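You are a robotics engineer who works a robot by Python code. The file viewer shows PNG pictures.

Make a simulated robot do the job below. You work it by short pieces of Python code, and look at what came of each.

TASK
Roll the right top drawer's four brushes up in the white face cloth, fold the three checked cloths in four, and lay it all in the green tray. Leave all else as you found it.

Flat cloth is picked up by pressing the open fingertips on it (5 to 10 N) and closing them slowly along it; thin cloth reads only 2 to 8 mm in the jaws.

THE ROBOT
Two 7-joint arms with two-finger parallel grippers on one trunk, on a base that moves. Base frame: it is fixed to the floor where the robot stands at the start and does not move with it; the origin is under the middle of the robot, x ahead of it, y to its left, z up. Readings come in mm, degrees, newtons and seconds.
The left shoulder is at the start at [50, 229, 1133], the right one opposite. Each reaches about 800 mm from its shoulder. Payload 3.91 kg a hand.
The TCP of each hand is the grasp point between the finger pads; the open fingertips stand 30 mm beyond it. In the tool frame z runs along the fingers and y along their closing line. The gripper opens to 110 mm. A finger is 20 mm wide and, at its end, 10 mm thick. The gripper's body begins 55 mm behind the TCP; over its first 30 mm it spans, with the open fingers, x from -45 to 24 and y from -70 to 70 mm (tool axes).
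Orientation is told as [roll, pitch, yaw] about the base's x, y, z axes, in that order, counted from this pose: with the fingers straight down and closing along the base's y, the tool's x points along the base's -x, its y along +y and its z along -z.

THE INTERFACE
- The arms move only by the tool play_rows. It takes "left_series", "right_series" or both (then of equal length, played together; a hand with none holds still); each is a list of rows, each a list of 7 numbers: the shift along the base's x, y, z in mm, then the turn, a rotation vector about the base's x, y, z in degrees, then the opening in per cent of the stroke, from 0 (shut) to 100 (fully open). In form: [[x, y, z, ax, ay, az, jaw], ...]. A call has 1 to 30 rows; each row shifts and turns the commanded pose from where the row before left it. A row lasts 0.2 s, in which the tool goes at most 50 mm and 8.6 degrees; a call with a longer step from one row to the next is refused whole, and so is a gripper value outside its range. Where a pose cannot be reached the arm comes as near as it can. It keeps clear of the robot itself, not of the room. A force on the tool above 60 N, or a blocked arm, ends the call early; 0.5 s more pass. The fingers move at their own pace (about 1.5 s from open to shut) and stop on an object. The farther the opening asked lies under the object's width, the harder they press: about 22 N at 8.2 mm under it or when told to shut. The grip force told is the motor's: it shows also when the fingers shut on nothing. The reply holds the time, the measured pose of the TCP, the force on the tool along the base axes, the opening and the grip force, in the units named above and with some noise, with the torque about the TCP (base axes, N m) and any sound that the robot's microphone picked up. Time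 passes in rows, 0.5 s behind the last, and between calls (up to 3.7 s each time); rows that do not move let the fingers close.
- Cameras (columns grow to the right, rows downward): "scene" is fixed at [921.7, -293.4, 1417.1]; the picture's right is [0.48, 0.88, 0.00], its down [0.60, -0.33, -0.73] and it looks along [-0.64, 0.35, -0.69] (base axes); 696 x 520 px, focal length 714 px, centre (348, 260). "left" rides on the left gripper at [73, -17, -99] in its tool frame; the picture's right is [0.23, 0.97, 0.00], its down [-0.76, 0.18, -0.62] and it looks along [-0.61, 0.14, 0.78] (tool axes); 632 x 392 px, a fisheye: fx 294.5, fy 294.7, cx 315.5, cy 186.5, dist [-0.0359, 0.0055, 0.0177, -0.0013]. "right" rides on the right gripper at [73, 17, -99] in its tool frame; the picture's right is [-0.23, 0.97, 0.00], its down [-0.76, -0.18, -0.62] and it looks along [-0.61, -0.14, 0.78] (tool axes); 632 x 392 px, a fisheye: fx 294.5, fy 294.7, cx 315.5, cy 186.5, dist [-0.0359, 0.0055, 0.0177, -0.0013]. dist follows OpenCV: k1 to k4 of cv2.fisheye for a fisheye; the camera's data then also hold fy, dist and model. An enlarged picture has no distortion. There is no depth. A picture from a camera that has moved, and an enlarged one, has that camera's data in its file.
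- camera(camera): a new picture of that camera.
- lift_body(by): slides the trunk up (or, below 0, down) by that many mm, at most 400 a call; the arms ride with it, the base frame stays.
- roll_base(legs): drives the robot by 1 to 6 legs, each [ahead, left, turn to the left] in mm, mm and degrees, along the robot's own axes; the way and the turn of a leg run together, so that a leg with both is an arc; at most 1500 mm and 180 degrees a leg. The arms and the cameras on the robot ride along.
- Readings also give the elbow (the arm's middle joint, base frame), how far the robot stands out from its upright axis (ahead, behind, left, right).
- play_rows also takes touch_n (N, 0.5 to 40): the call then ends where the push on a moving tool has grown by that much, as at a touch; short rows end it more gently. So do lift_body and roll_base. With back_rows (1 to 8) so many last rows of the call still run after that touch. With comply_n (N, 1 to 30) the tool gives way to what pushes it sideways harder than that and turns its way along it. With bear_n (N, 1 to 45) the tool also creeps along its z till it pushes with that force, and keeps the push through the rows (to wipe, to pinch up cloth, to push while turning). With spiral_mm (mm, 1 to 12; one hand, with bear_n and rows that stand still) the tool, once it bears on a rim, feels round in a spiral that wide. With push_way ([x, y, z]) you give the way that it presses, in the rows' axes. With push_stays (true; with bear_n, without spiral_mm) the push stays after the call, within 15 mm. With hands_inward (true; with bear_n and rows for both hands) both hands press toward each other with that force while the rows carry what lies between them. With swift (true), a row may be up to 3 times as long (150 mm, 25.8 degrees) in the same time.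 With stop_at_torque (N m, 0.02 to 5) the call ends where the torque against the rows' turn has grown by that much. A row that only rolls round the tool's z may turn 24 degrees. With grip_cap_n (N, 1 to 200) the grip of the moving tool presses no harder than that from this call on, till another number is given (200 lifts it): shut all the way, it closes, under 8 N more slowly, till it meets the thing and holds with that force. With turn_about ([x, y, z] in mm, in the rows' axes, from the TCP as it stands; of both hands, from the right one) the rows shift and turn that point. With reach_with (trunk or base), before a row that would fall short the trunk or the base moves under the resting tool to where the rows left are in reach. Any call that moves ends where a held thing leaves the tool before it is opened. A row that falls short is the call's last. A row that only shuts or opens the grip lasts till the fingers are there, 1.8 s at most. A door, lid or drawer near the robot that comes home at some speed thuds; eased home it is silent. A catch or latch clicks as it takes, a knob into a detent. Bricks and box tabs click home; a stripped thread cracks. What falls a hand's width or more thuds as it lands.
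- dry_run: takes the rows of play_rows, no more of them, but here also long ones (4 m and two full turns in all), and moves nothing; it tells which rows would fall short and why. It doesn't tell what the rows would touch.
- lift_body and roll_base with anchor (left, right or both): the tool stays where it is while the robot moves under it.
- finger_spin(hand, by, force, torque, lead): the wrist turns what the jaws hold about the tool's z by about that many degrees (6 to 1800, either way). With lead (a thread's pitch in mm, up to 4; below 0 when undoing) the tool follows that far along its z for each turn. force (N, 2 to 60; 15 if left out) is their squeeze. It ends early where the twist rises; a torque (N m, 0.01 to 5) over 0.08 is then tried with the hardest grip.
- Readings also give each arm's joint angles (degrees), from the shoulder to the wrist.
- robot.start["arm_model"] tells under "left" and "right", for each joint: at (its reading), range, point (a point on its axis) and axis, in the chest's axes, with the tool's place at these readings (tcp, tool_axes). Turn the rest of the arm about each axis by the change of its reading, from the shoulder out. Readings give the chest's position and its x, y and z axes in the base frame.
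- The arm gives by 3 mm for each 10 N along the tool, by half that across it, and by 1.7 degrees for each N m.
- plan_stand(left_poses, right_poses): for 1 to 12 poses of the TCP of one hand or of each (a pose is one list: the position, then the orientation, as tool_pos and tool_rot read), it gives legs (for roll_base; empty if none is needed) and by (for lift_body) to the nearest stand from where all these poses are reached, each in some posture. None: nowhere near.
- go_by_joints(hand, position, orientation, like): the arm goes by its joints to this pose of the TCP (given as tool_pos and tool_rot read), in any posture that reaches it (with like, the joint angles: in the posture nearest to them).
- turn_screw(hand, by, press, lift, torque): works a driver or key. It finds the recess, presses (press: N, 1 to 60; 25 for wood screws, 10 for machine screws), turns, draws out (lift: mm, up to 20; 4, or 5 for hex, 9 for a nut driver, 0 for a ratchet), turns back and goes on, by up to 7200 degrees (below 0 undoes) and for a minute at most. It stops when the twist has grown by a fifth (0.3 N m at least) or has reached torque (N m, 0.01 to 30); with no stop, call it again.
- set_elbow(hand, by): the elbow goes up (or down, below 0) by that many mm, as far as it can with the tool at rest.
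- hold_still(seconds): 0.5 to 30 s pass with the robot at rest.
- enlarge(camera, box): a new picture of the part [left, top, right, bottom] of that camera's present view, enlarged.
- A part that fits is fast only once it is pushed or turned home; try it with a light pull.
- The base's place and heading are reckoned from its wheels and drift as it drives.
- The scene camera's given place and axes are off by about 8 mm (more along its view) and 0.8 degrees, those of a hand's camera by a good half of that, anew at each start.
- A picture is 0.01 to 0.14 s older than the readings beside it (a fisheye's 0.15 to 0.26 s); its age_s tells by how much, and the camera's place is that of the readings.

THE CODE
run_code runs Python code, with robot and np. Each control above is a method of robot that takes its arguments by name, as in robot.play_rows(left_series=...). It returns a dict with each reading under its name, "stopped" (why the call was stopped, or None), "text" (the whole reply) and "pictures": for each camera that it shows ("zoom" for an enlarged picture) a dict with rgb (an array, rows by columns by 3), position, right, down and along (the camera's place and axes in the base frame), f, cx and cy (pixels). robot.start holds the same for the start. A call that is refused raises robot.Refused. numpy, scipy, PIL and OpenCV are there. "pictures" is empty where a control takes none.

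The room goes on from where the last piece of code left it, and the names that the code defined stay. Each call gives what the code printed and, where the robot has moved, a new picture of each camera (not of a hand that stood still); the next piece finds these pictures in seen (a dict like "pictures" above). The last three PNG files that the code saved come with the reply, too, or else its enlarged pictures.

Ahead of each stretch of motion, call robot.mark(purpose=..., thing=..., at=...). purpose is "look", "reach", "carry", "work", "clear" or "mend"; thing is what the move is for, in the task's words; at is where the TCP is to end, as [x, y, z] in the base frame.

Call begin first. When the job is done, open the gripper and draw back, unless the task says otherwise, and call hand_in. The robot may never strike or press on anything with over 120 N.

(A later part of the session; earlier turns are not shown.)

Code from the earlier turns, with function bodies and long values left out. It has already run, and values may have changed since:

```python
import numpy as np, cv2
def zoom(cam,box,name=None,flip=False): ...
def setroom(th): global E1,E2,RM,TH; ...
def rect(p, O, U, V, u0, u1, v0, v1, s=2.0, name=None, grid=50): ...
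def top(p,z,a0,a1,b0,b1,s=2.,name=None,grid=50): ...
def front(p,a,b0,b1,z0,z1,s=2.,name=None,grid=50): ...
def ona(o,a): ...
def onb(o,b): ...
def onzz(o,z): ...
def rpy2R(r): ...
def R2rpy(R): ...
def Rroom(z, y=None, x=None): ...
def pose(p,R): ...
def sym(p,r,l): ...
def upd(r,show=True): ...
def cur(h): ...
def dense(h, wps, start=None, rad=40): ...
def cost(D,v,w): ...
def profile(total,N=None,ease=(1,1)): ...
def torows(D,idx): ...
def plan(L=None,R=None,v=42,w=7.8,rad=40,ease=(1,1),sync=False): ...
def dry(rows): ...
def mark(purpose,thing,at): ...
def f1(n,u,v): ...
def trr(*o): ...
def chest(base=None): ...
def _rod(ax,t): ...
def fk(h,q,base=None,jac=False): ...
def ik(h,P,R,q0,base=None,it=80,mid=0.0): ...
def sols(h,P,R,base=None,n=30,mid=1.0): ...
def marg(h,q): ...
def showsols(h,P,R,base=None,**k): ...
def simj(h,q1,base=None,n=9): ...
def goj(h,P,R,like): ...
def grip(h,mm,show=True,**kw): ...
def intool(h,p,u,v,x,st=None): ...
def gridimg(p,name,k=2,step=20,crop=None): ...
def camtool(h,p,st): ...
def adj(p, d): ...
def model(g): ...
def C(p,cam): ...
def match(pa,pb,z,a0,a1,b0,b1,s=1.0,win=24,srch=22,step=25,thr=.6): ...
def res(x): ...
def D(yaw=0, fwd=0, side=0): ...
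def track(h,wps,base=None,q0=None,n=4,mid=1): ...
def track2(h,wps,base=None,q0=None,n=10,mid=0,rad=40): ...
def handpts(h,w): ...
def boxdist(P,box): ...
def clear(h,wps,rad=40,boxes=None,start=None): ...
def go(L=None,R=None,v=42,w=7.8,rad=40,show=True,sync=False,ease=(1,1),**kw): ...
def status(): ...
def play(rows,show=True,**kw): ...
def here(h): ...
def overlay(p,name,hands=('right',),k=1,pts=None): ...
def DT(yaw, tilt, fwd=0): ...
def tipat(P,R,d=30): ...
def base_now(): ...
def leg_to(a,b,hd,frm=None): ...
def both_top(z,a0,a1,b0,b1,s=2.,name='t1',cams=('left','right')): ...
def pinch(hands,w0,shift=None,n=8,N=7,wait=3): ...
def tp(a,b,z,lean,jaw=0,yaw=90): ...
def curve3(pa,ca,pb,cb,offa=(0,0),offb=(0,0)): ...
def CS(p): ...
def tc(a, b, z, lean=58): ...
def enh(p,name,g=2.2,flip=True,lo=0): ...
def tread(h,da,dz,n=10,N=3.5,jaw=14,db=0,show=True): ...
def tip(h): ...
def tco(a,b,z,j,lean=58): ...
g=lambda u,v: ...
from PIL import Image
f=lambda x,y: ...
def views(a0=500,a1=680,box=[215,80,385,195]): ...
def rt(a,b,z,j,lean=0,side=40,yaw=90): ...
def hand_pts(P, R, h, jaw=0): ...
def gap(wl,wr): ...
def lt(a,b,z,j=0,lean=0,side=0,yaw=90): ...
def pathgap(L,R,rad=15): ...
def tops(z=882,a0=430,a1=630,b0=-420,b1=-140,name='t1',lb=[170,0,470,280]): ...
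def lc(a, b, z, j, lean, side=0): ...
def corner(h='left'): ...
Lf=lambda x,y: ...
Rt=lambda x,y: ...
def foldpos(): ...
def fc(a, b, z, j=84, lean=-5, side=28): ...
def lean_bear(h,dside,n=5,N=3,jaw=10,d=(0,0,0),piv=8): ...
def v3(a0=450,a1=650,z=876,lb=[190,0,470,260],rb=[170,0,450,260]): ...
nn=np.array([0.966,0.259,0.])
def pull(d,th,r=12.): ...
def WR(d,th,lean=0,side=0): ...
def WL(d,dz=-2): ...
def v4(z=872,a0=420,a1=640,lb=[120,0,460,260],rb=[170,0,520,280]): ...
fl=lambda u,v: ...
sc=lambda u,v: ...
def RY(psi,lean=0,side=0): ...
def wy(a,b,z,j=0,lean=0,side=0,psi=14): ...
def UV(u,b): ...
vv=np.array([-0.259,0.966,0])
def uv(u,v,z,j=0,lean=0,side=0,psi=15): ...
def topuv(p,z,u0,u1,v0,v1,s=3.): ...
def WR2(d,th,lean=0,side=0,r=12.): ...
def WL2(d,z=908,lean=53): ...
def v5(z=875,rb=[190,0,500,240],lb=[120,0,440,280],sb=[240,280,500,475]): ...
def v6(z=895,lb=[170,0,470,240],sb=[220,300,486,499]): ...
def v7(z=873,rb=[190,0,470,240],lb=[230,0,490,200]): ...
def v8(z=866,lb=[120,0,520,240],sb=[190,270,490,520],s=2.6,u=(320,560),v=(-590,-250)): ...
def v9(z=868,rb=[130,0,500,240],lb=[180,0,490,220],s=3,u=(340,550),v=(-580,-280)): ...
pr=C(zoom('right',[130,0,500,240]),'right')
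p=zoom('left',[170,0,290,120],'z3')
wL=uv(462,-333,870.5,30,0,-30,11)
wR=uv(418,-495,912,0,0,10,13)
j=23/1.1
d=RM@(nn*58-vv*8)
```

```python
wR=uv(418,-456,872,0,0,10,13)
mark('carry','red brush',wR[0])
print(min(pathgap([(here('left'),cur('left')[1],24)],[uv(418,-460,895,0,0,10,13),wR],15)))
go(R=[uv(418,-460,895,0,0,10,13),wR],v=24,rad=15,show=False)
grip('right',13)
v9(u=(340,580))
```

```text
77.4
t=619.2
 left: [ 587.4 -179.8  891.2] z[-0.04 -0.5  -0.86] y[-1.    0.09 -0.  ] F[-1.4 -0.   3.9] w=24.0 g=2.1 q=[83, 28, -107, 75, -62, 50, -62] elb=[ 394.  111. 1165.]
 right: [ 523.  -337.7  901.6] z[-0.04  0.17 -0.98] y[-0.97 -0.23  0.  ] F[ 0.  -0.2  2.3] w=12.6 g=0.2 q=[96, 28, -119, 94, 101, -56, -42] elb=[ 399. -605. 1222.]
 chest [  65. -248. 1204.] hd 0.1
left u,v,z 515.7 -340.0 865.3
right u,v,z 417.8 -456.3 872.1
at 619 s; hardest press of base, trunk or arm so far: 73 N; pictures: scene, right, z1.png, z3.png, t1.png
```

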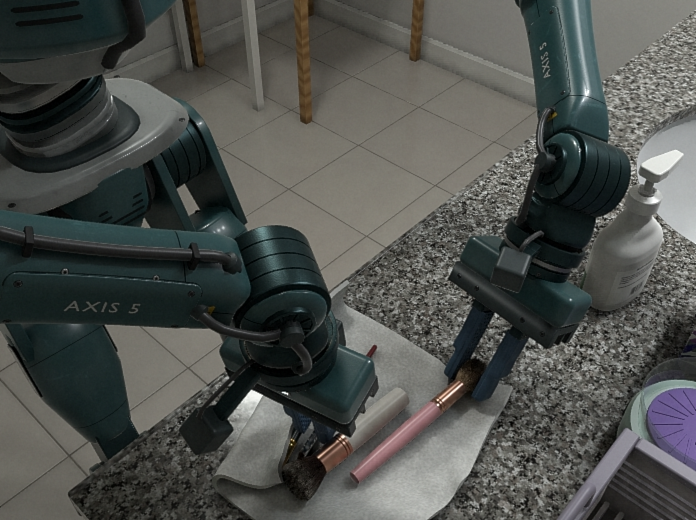

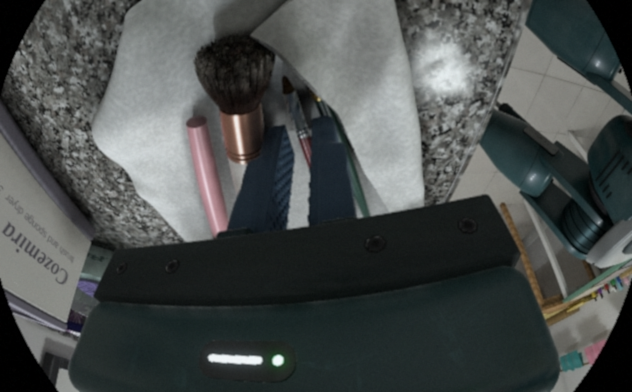

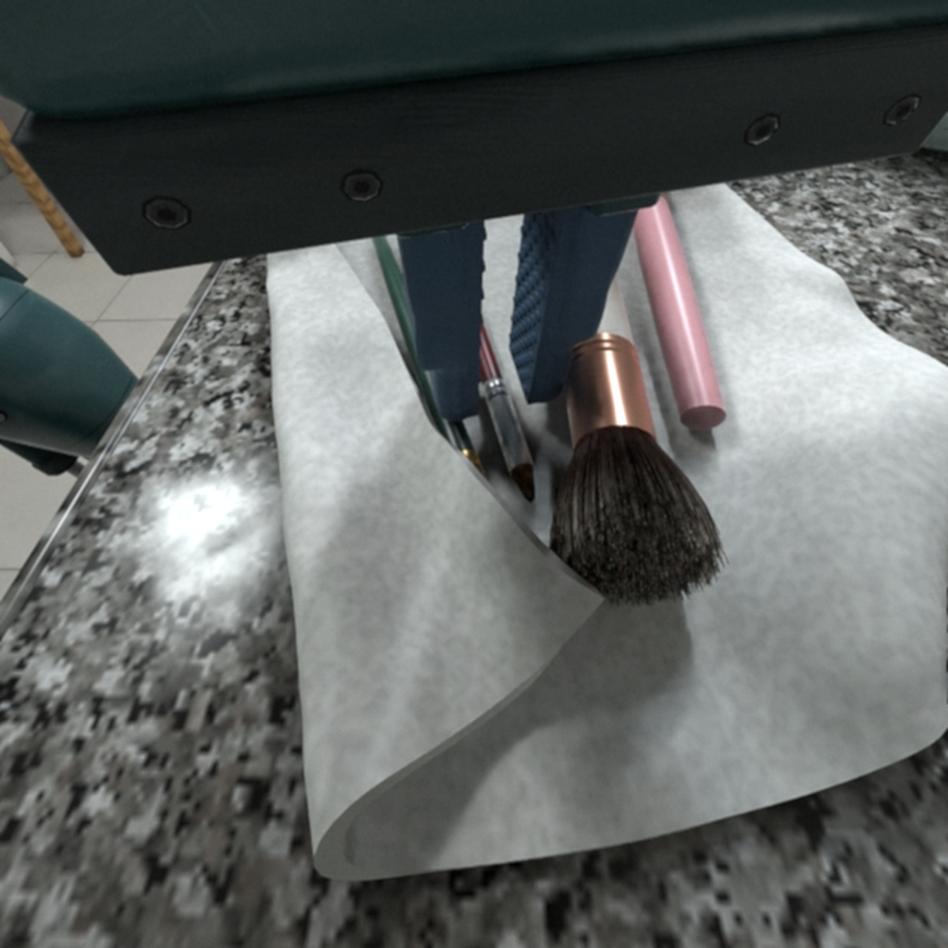

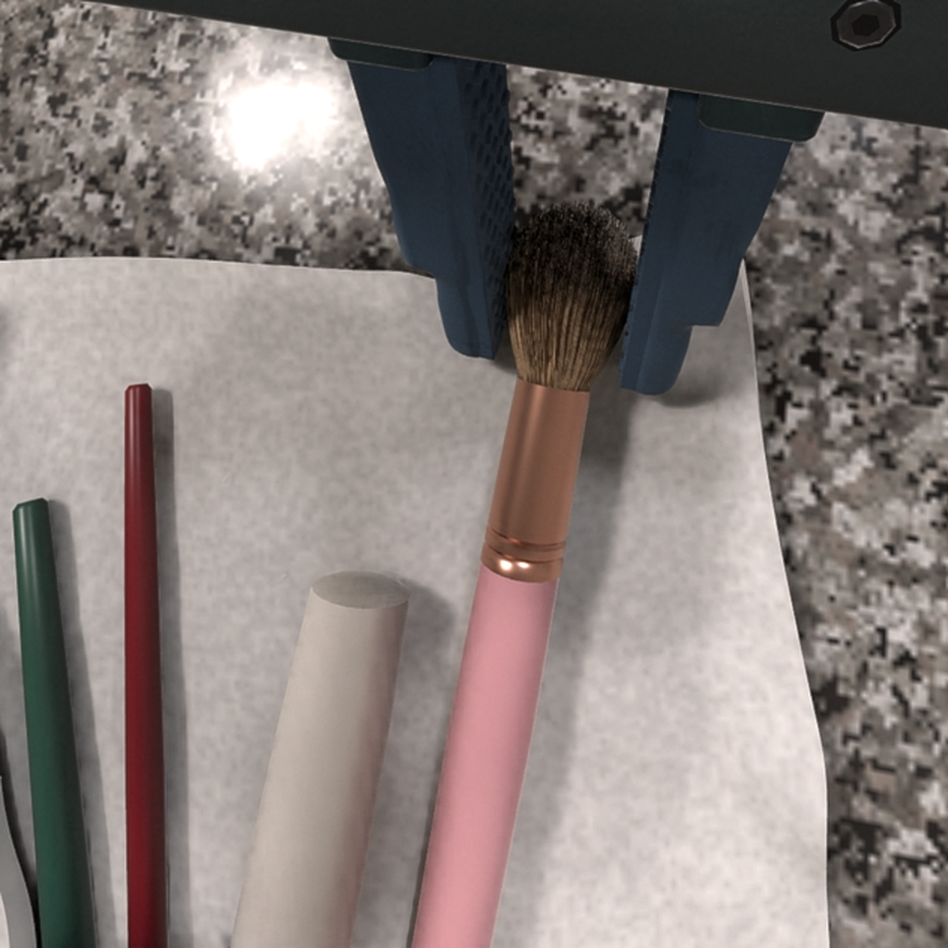

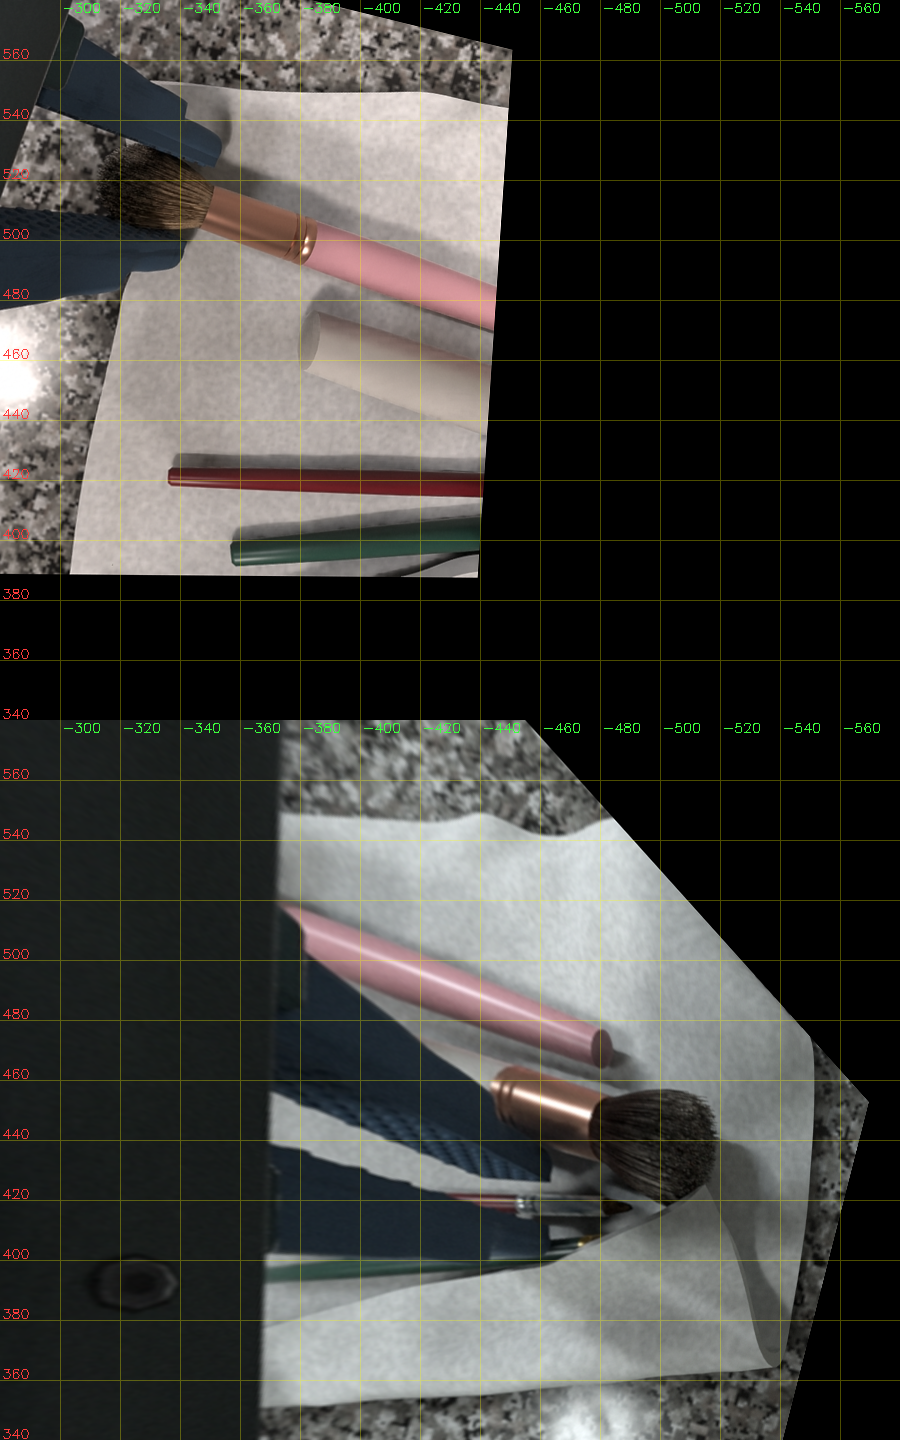

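```python
mark('mend','white face cloth',uv(318,-503,890,0,0,10,13)[0])
Rw=[uv(416,-457,877,12,0,10,13),uv(400,-474,875.5,0,0,10,13),uv(366,-492,874.5,0,0,10,13),uv(322,-502,874,0,0,10,13),uv(312,-510,905,0,0,10,13)]
go(R=Rw,v=20,rad=8,show=False)
v9(u=(280,560),s=2.5)
```

```text
left u,v,z 515.8 -340.1 865.2
right u,v,z 312.3 -509.8 904.4
at 622 s; hardest press of base, trunk or arm so far: 73 N; pictures: scene, right, z1.png, z3.png, t1.png
```

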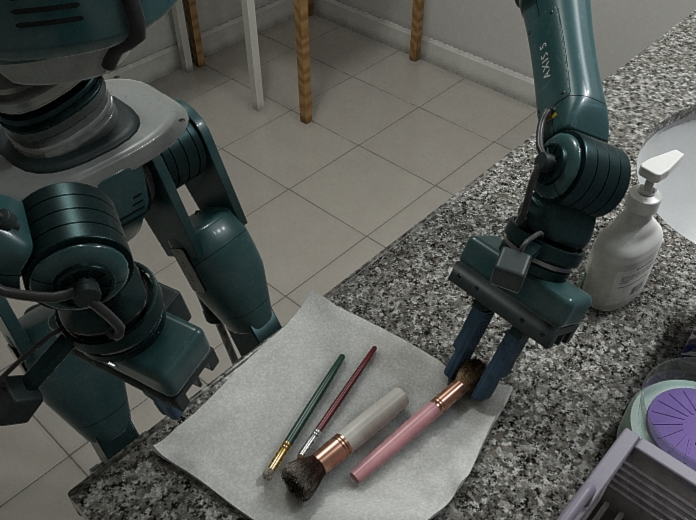

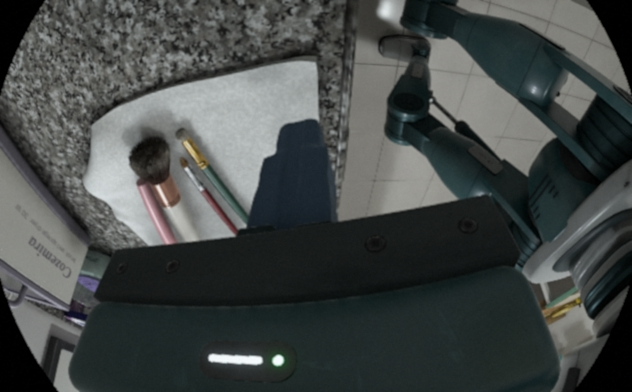

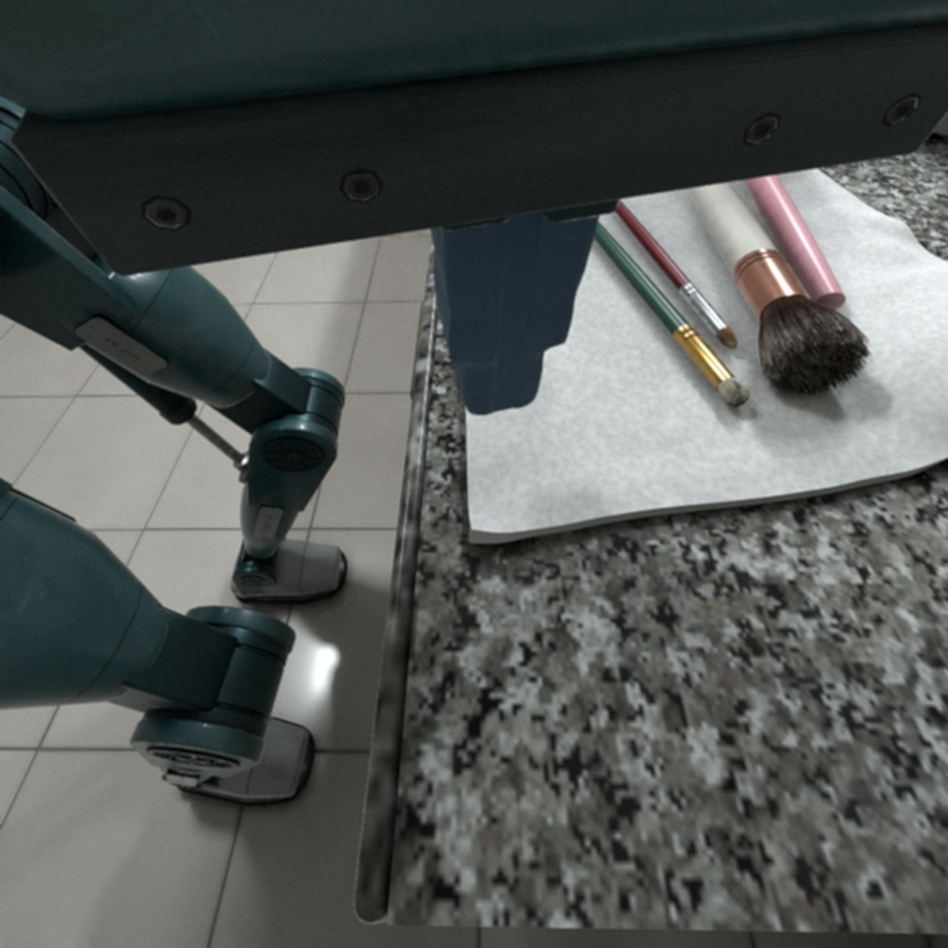

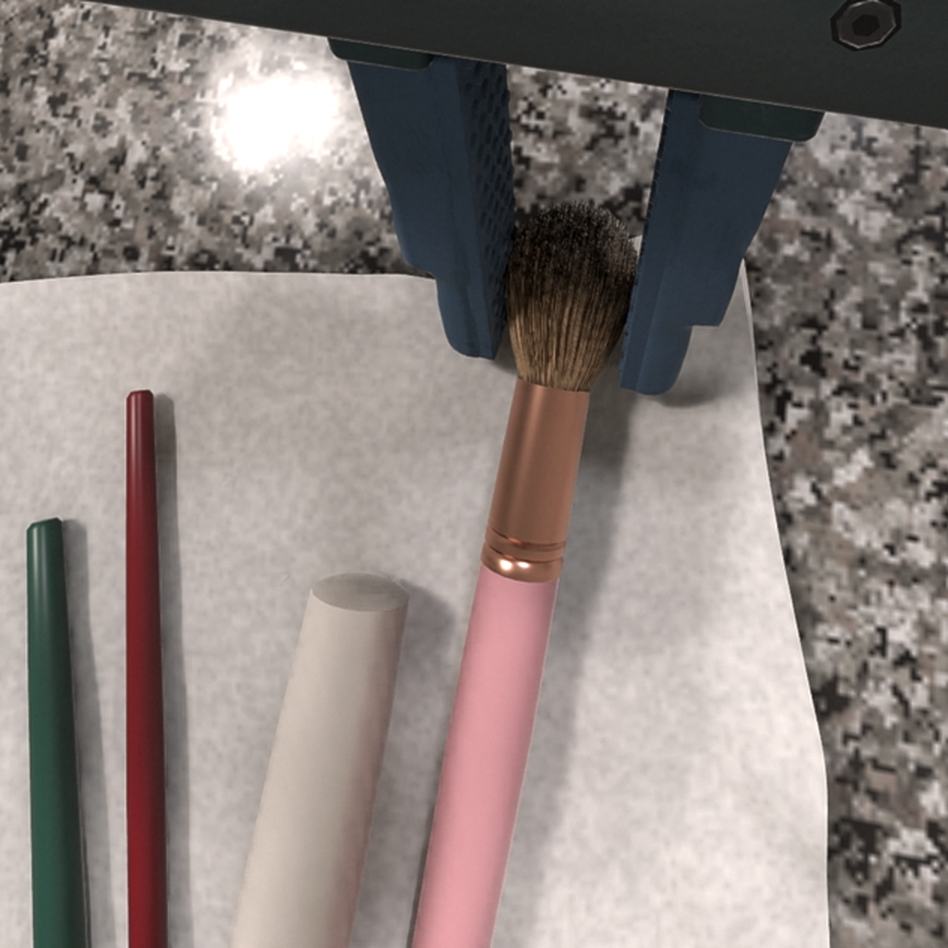

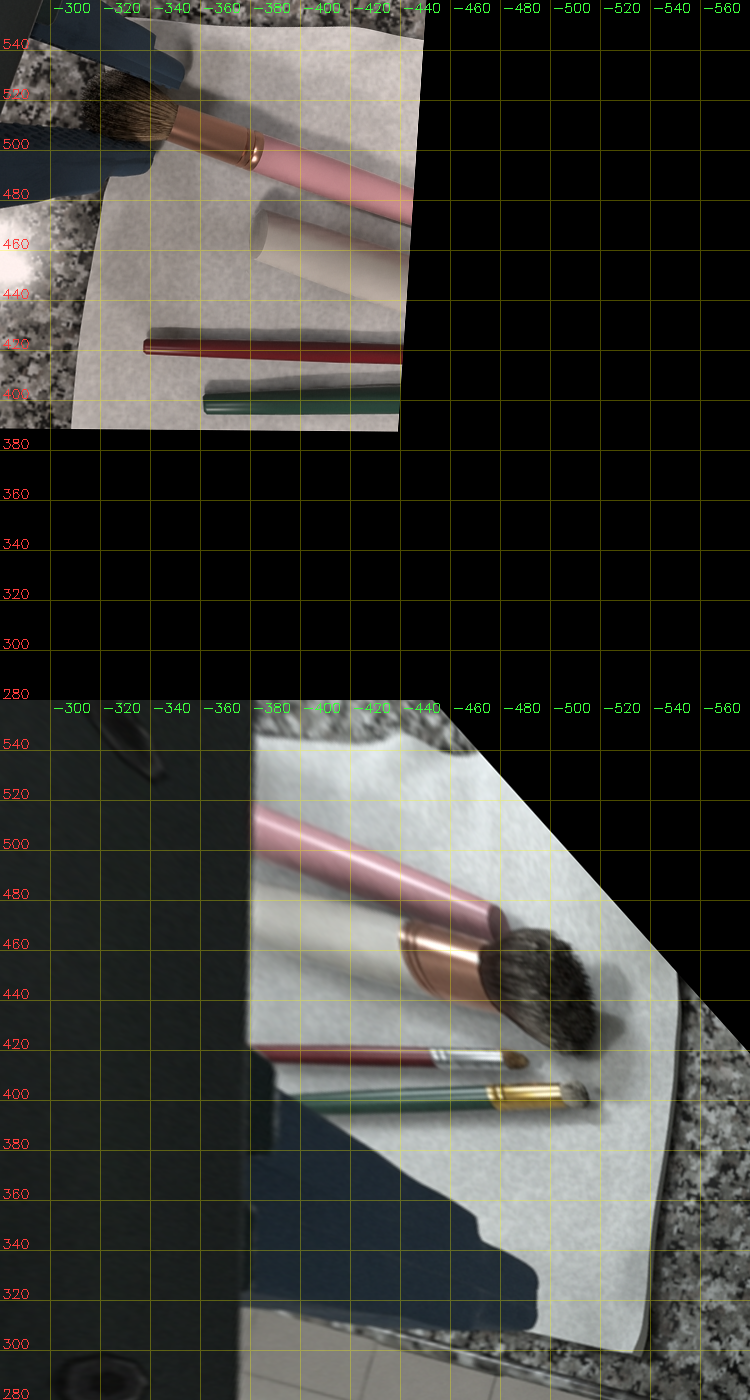

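```python
wL=uv(455,-352,871,20.5,0,-30,13)
mark('mend','pink brush',wL[0])
Lw=[uv(515,-340,873,20.5,0,-30,-5),uv(490,-350,874,20.5,0,-30,3),uv(455,-352,873,20.5,0,-30,13),wL]
Rw=[uv(400,-540,945,22,0,5,10),uv(500,-525,925,24,0,0,5)]
print(min(pathgap(Lw,Rw,20)))
go(L=Lw,R=Rw,v=24,rad=12)
v9(u=(340,580))
```

```text
91.5
t=624.5
 left: [ 527.6 -208.   896. ] z[ 0.11 -0.48 -0.87] y[-0.98 -0.22 -0.  ] F[-0.9 -0.2 -0.1] w=23.5 g=7.5 q=[93, 30, -121, 99, -83, 31, -15] elb=[ 393.  119. 1210.]
 right: [ 619.4 -377.9  955.4] z[-0. -0. -1.] y[-1.   -0.09  0.  ] F[-0.1 -0.2 -0.1] w=23.1 g=0.1 q=[100, 20, -119, 72, 108, -69, -49] elb=[ 409. -568. 1246.]
 chest [  65. -248. 1204.] hd 0.1
left u,v,z 455.1 -352.4 869.9
right u,v,z 500.4 -525.5 925.4
at 624 s; hardest press of base, trunk or arm so far: 73 N; pictures: scene, right, left, z1.png, z3.png, t1.png
```

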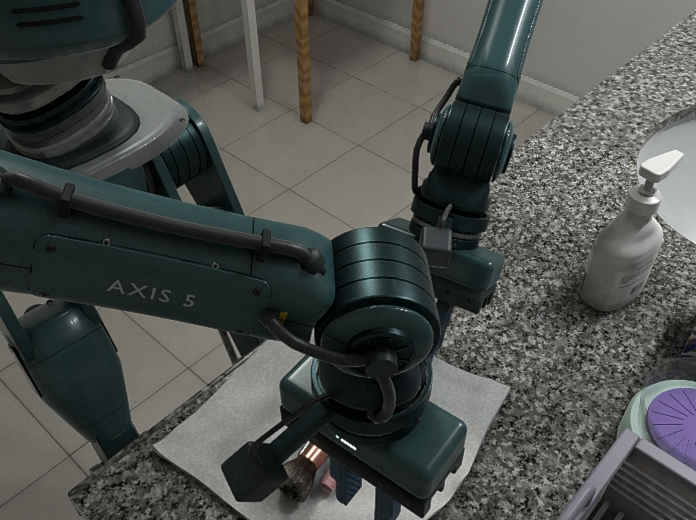

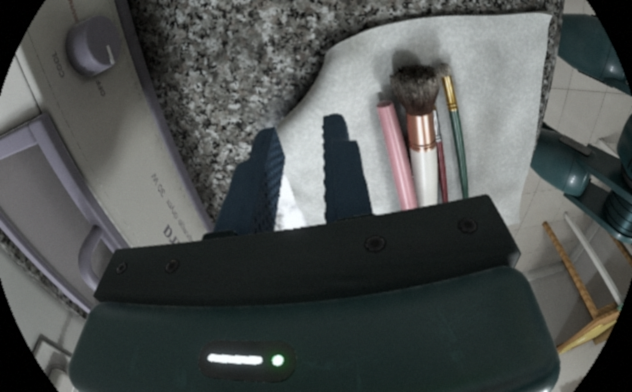

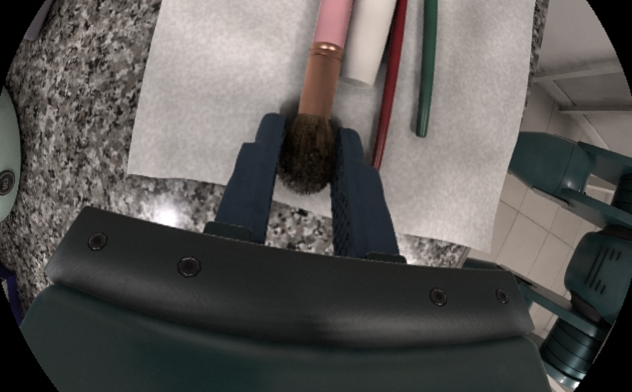

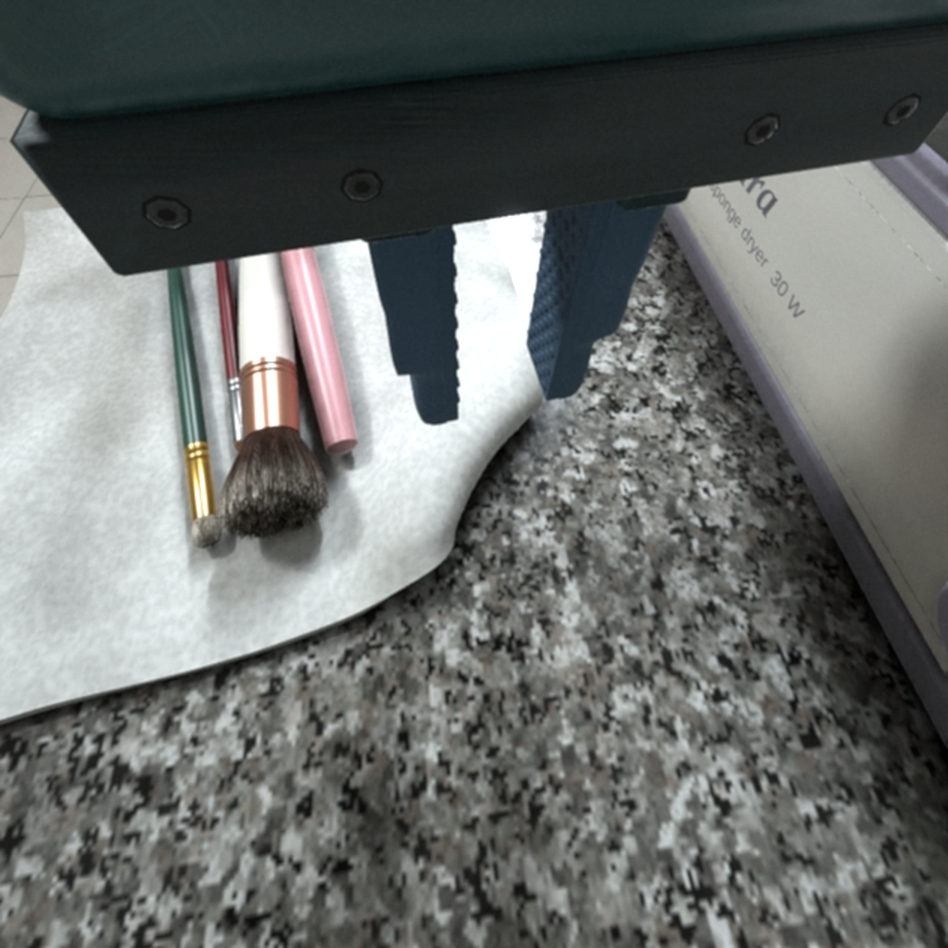

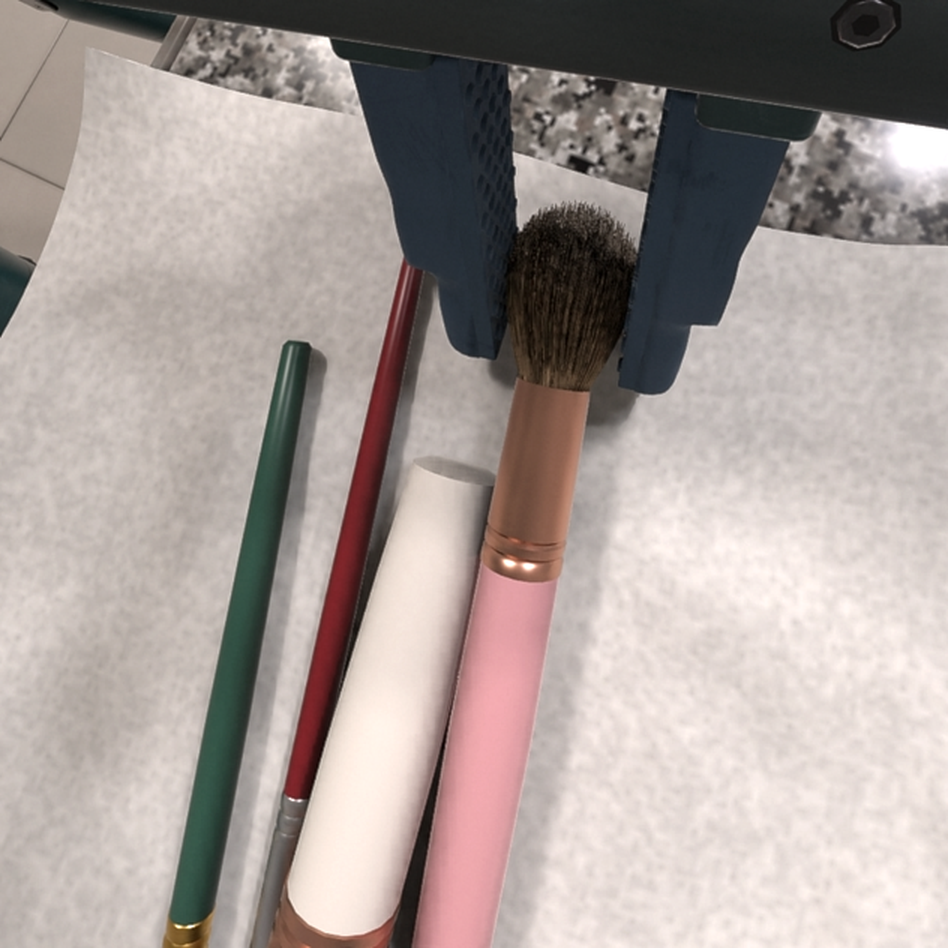

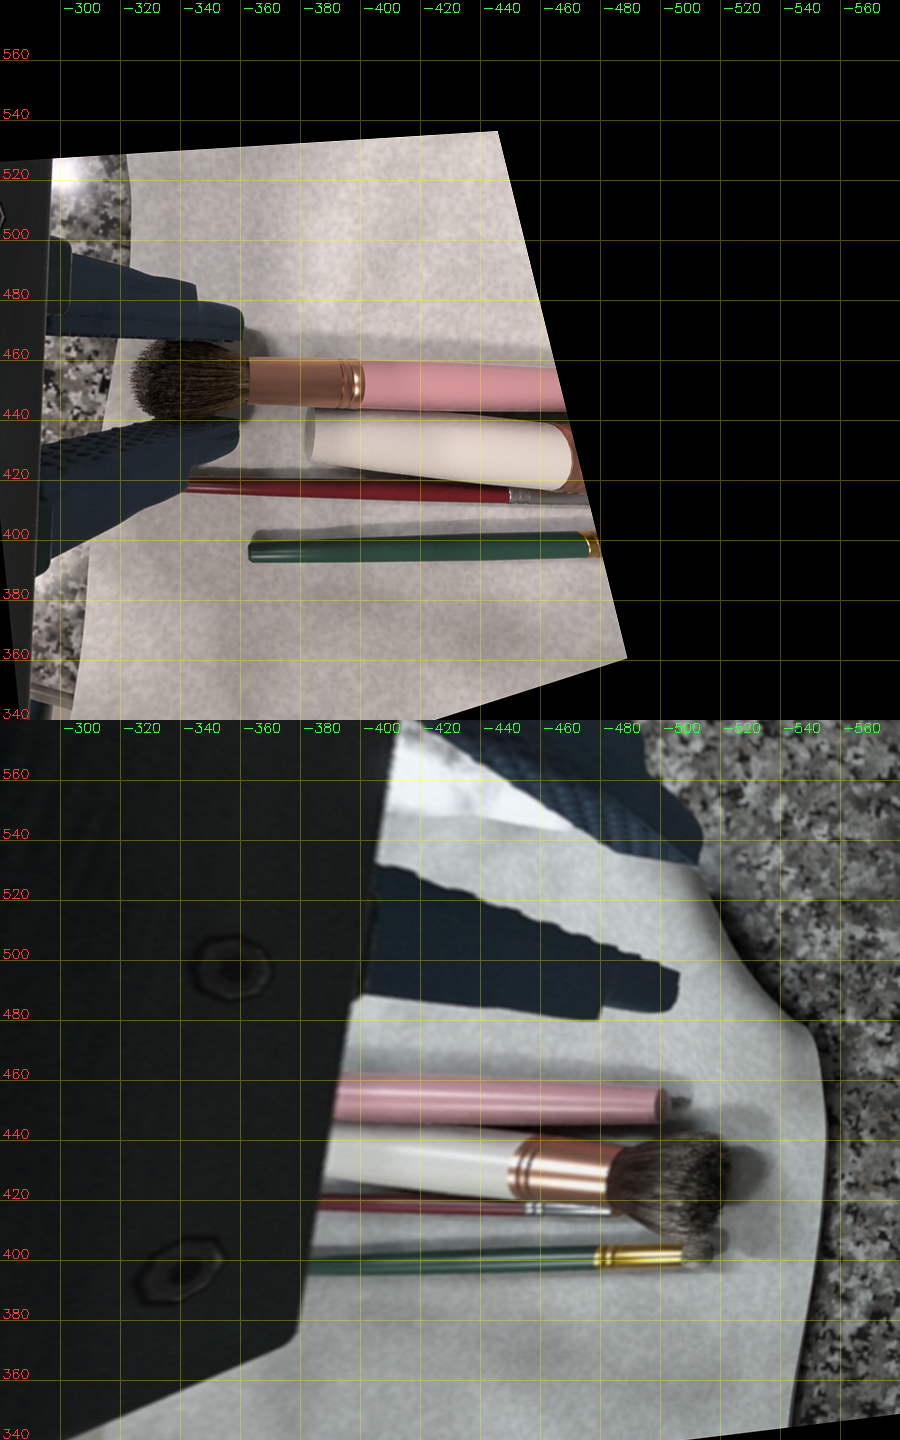

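```python
wL=uv(446,-361,871,20.5,0,-30,6)
mark('mend','pink brush',wL[0])
go(L=[uv(452,-355,872.5,20.5,0,-30,11),wL],R=[uv(420,-545,935,22,0,0,8),uv(326,-523,905,20,0,0,8)],v=30,w=1.2,rad=20) if False else None
rows=plan([uv(452,-355,872.5,20.5,0,-30,11),wL],[uv(420,-545,935,22,0,0,8),uv(326,-523,905,20,0,0,8)],30,7.8,20)
play(rows)
v9(u=(280,560),s=2.5)
```

```text
t=626.7
 left: [ 522.9 -218.1  896.3] z[ 0.06 -0.5  -0.87] y[-0.99 -0.11  0.  ] F[-0.9  0.  -0.1] w=23.5 g=8.4 q=[91, 29, -118, 97, -78, 34, -25] elb=[ 395.  116. 1200.]
 right: [ 450.3 -420.5  934.3] z[ 0.01  0.   -1.  ] y[-0.99 -0.13 -0.01] F[-0.  -0.3  0.4] w=20.2 g=0.1 q=[107, 41, -127, 118, 90, -62, -24] elb=[ 353. -668. 1266.]
 chest [  65. -248. 1204.] hd 0.1
left u,v,z 446.3 -360.9 870.3
right u,v,z 326.3 -522.8 904.3
at 627 s; hardest press of base, trunk or arm so far: 73 N; pictures: scene, right, left, z1.png, z3.png, t1.png
```

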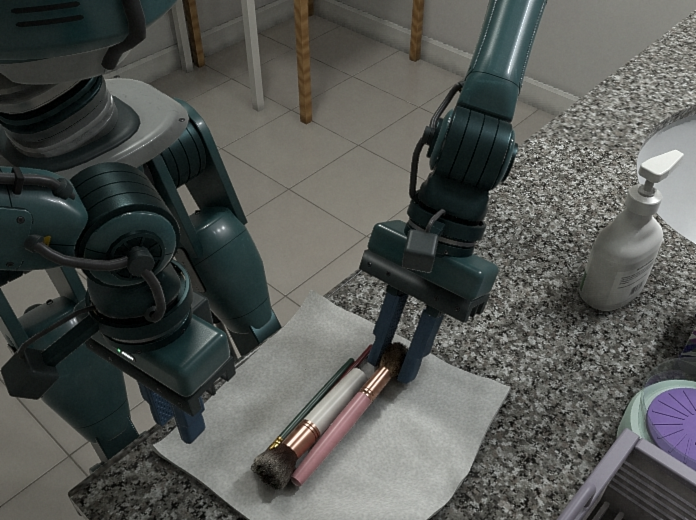

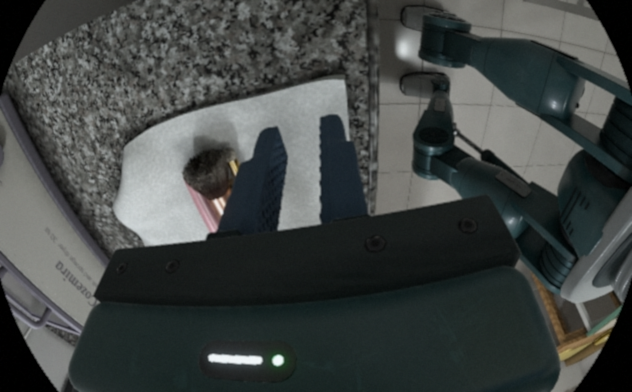

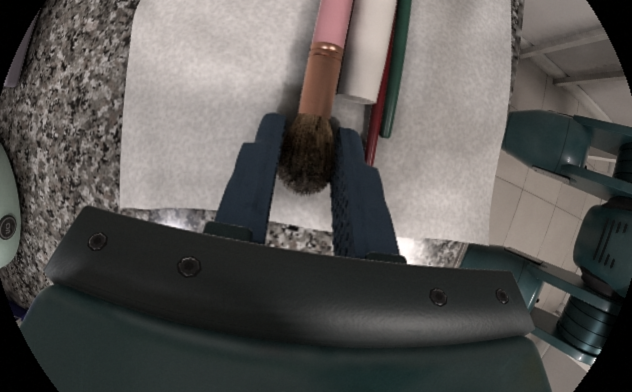

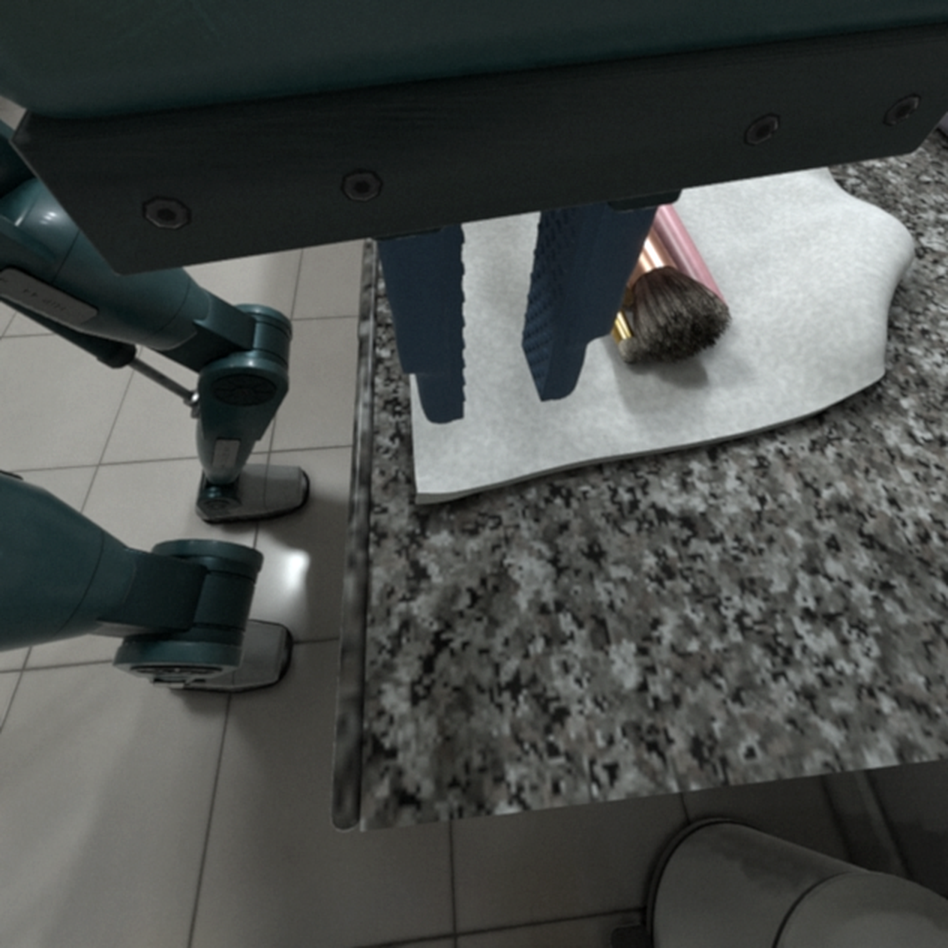

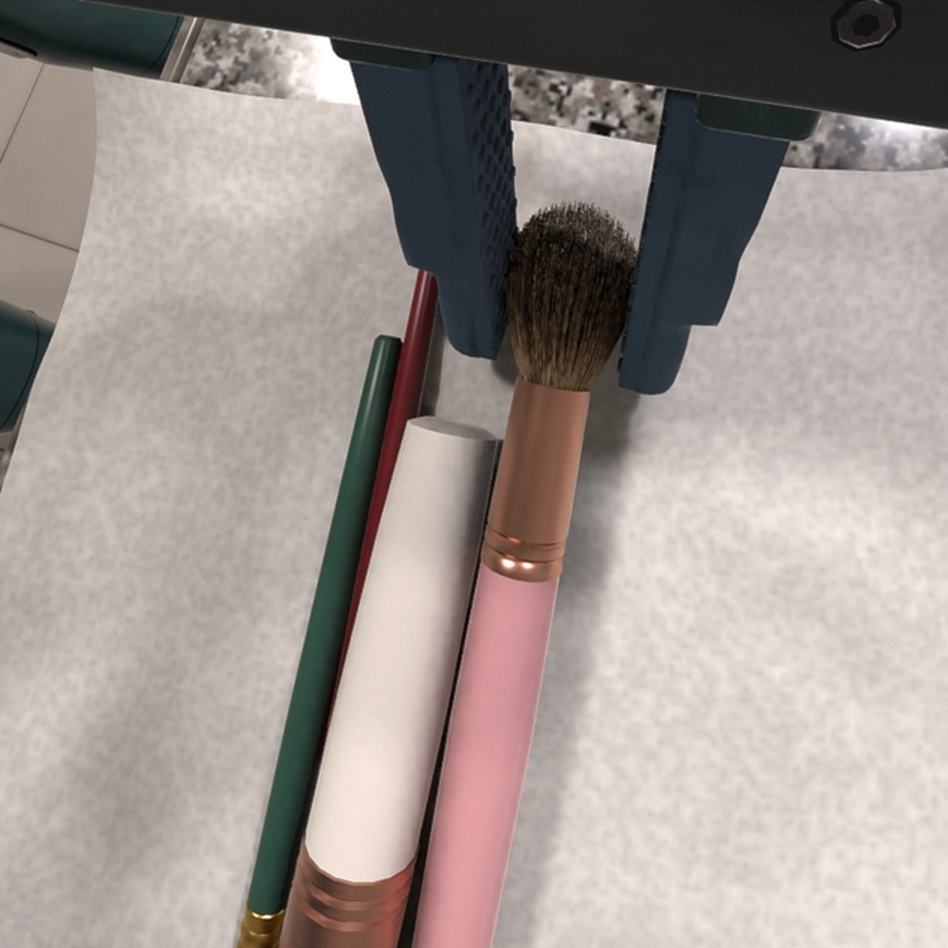

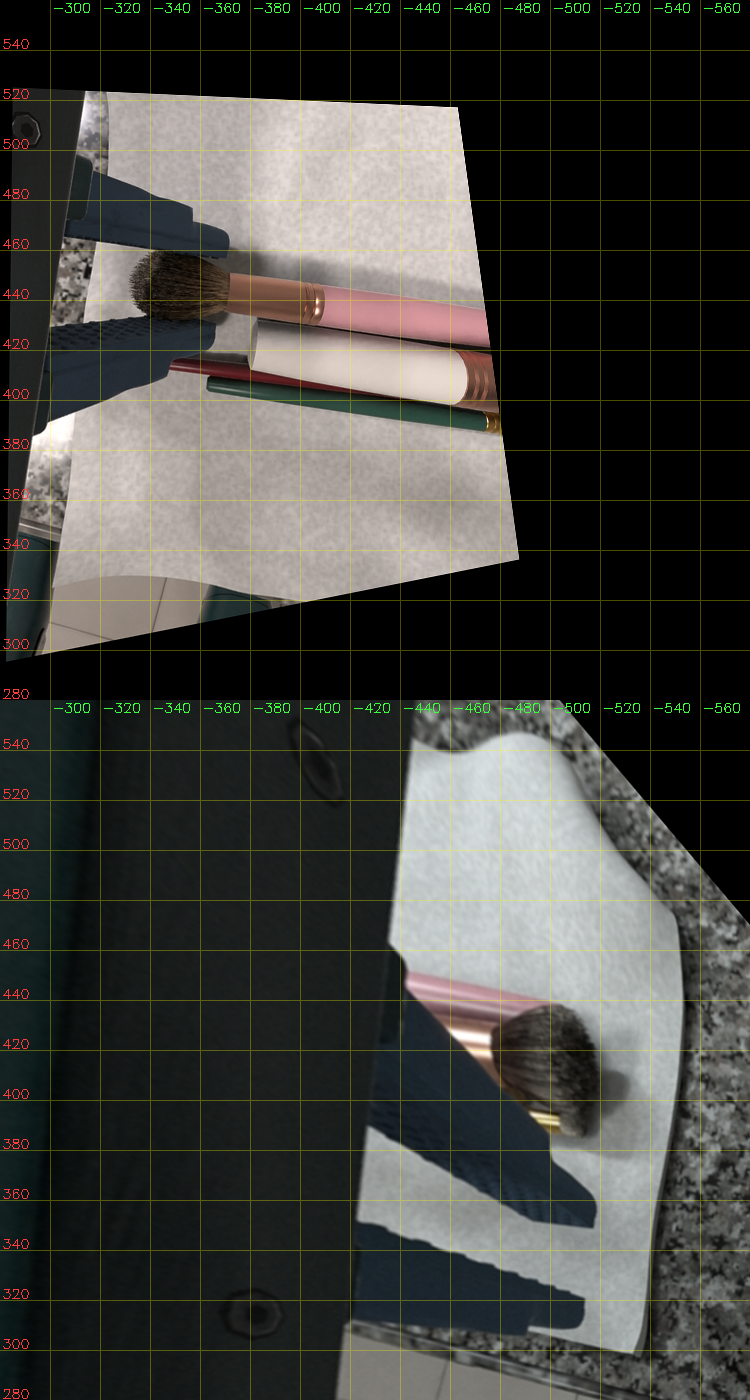

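```python
PS=7.5
nn=np.array([np.cos(np.radians(PS)),np.sin(np.radians(PS)),0]); vv=np.array([-nn[1],nn[0],0])
def uv(u,v,z,j=0,lean=0,side=0,psi=None):
    p=nn*u+vv*v; return wy(p[0],p[1],z,j,lean,side,PS if psi is None else psi)
t=tip('left'); ul,vl=t@nn,t@vv; print(ul,vl)
mark('clear','pink brush',uv(ul,vl+5,905,28,0,-30)[0])
play({'left_series':[[0,0,0,0,0,0,29/1.1]]},show=False)
wL=uv(392,-269,878,18); wR=uv(389,-478,876,18)
mark('reach','white face cloth',wL[0])
Lw=[uv(ul,vl+6,900,29,0,-30,6),uv(430,-275,910,20,0,-10),uv(392,-269,895,18),wL]
print(min(pathgap(Lw,[wR],20)))
go(L=Lw,R=[wR],v=34,rad=15)
def v9(z=864,rb=[130,0,500,240],lb=[150,0,520,240],s=2.8,u=(350,610),v=(-530,-220)):
    pl=C(zoom('left',lb),'left'); pr=C(zoom('right',rb),'right')
    enh(zoom('right',rb,'z1'),'z1',1.15,True); enh(zoom('left',lb,'z3'),'z3',1.1,True)
    Image.fromarray(np.vstack([topuv(pl,z,u[0],u[1],v[0],v[1],s),topuv(pr,z,u[0],u[1],v[0],v[1],s)])).save('t1.png')
    for h in('left','right'): t=tip(h); print(h,'u,v,z',round(t@nn,1),round(t@vv,1),t[2].round(1))
v9()
```

```text
489.6002270032915 -299.4676405195149
65.4
t=629.6
 left: [ 423.6 -215.3  907.8] z[-0.  0. -1.] y[-0.99 -0.13  0.  ] F[-0.8  0.3  0. ] w=19.7 g=0.0 q=[106, 11, -128, 110, -85, 53, 9] elb=[ 413.   24. 1278.]
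 right: [ 447.7 -422.9  906.3] z[-0.01 -0.   -1.  ] y[-0.99 -0.13  0.01] F[-0.1 -0.1  0.3] w=17.2 g=0.0 q=[103, 41, -127, 117, 86, -61, -24] elb=[ 357. -668. 1245.]
 chest [  65. -248. 1203.] hd 0.1
left u,v,z 391.7 -268.6 877.8
right u,v,z 388.5 -477.7 876.3
at 630 s; hardest press of base, trunk or arm so far: 73 N; pictures: scene, right, left, z1.png, z3.png, t1.png
```

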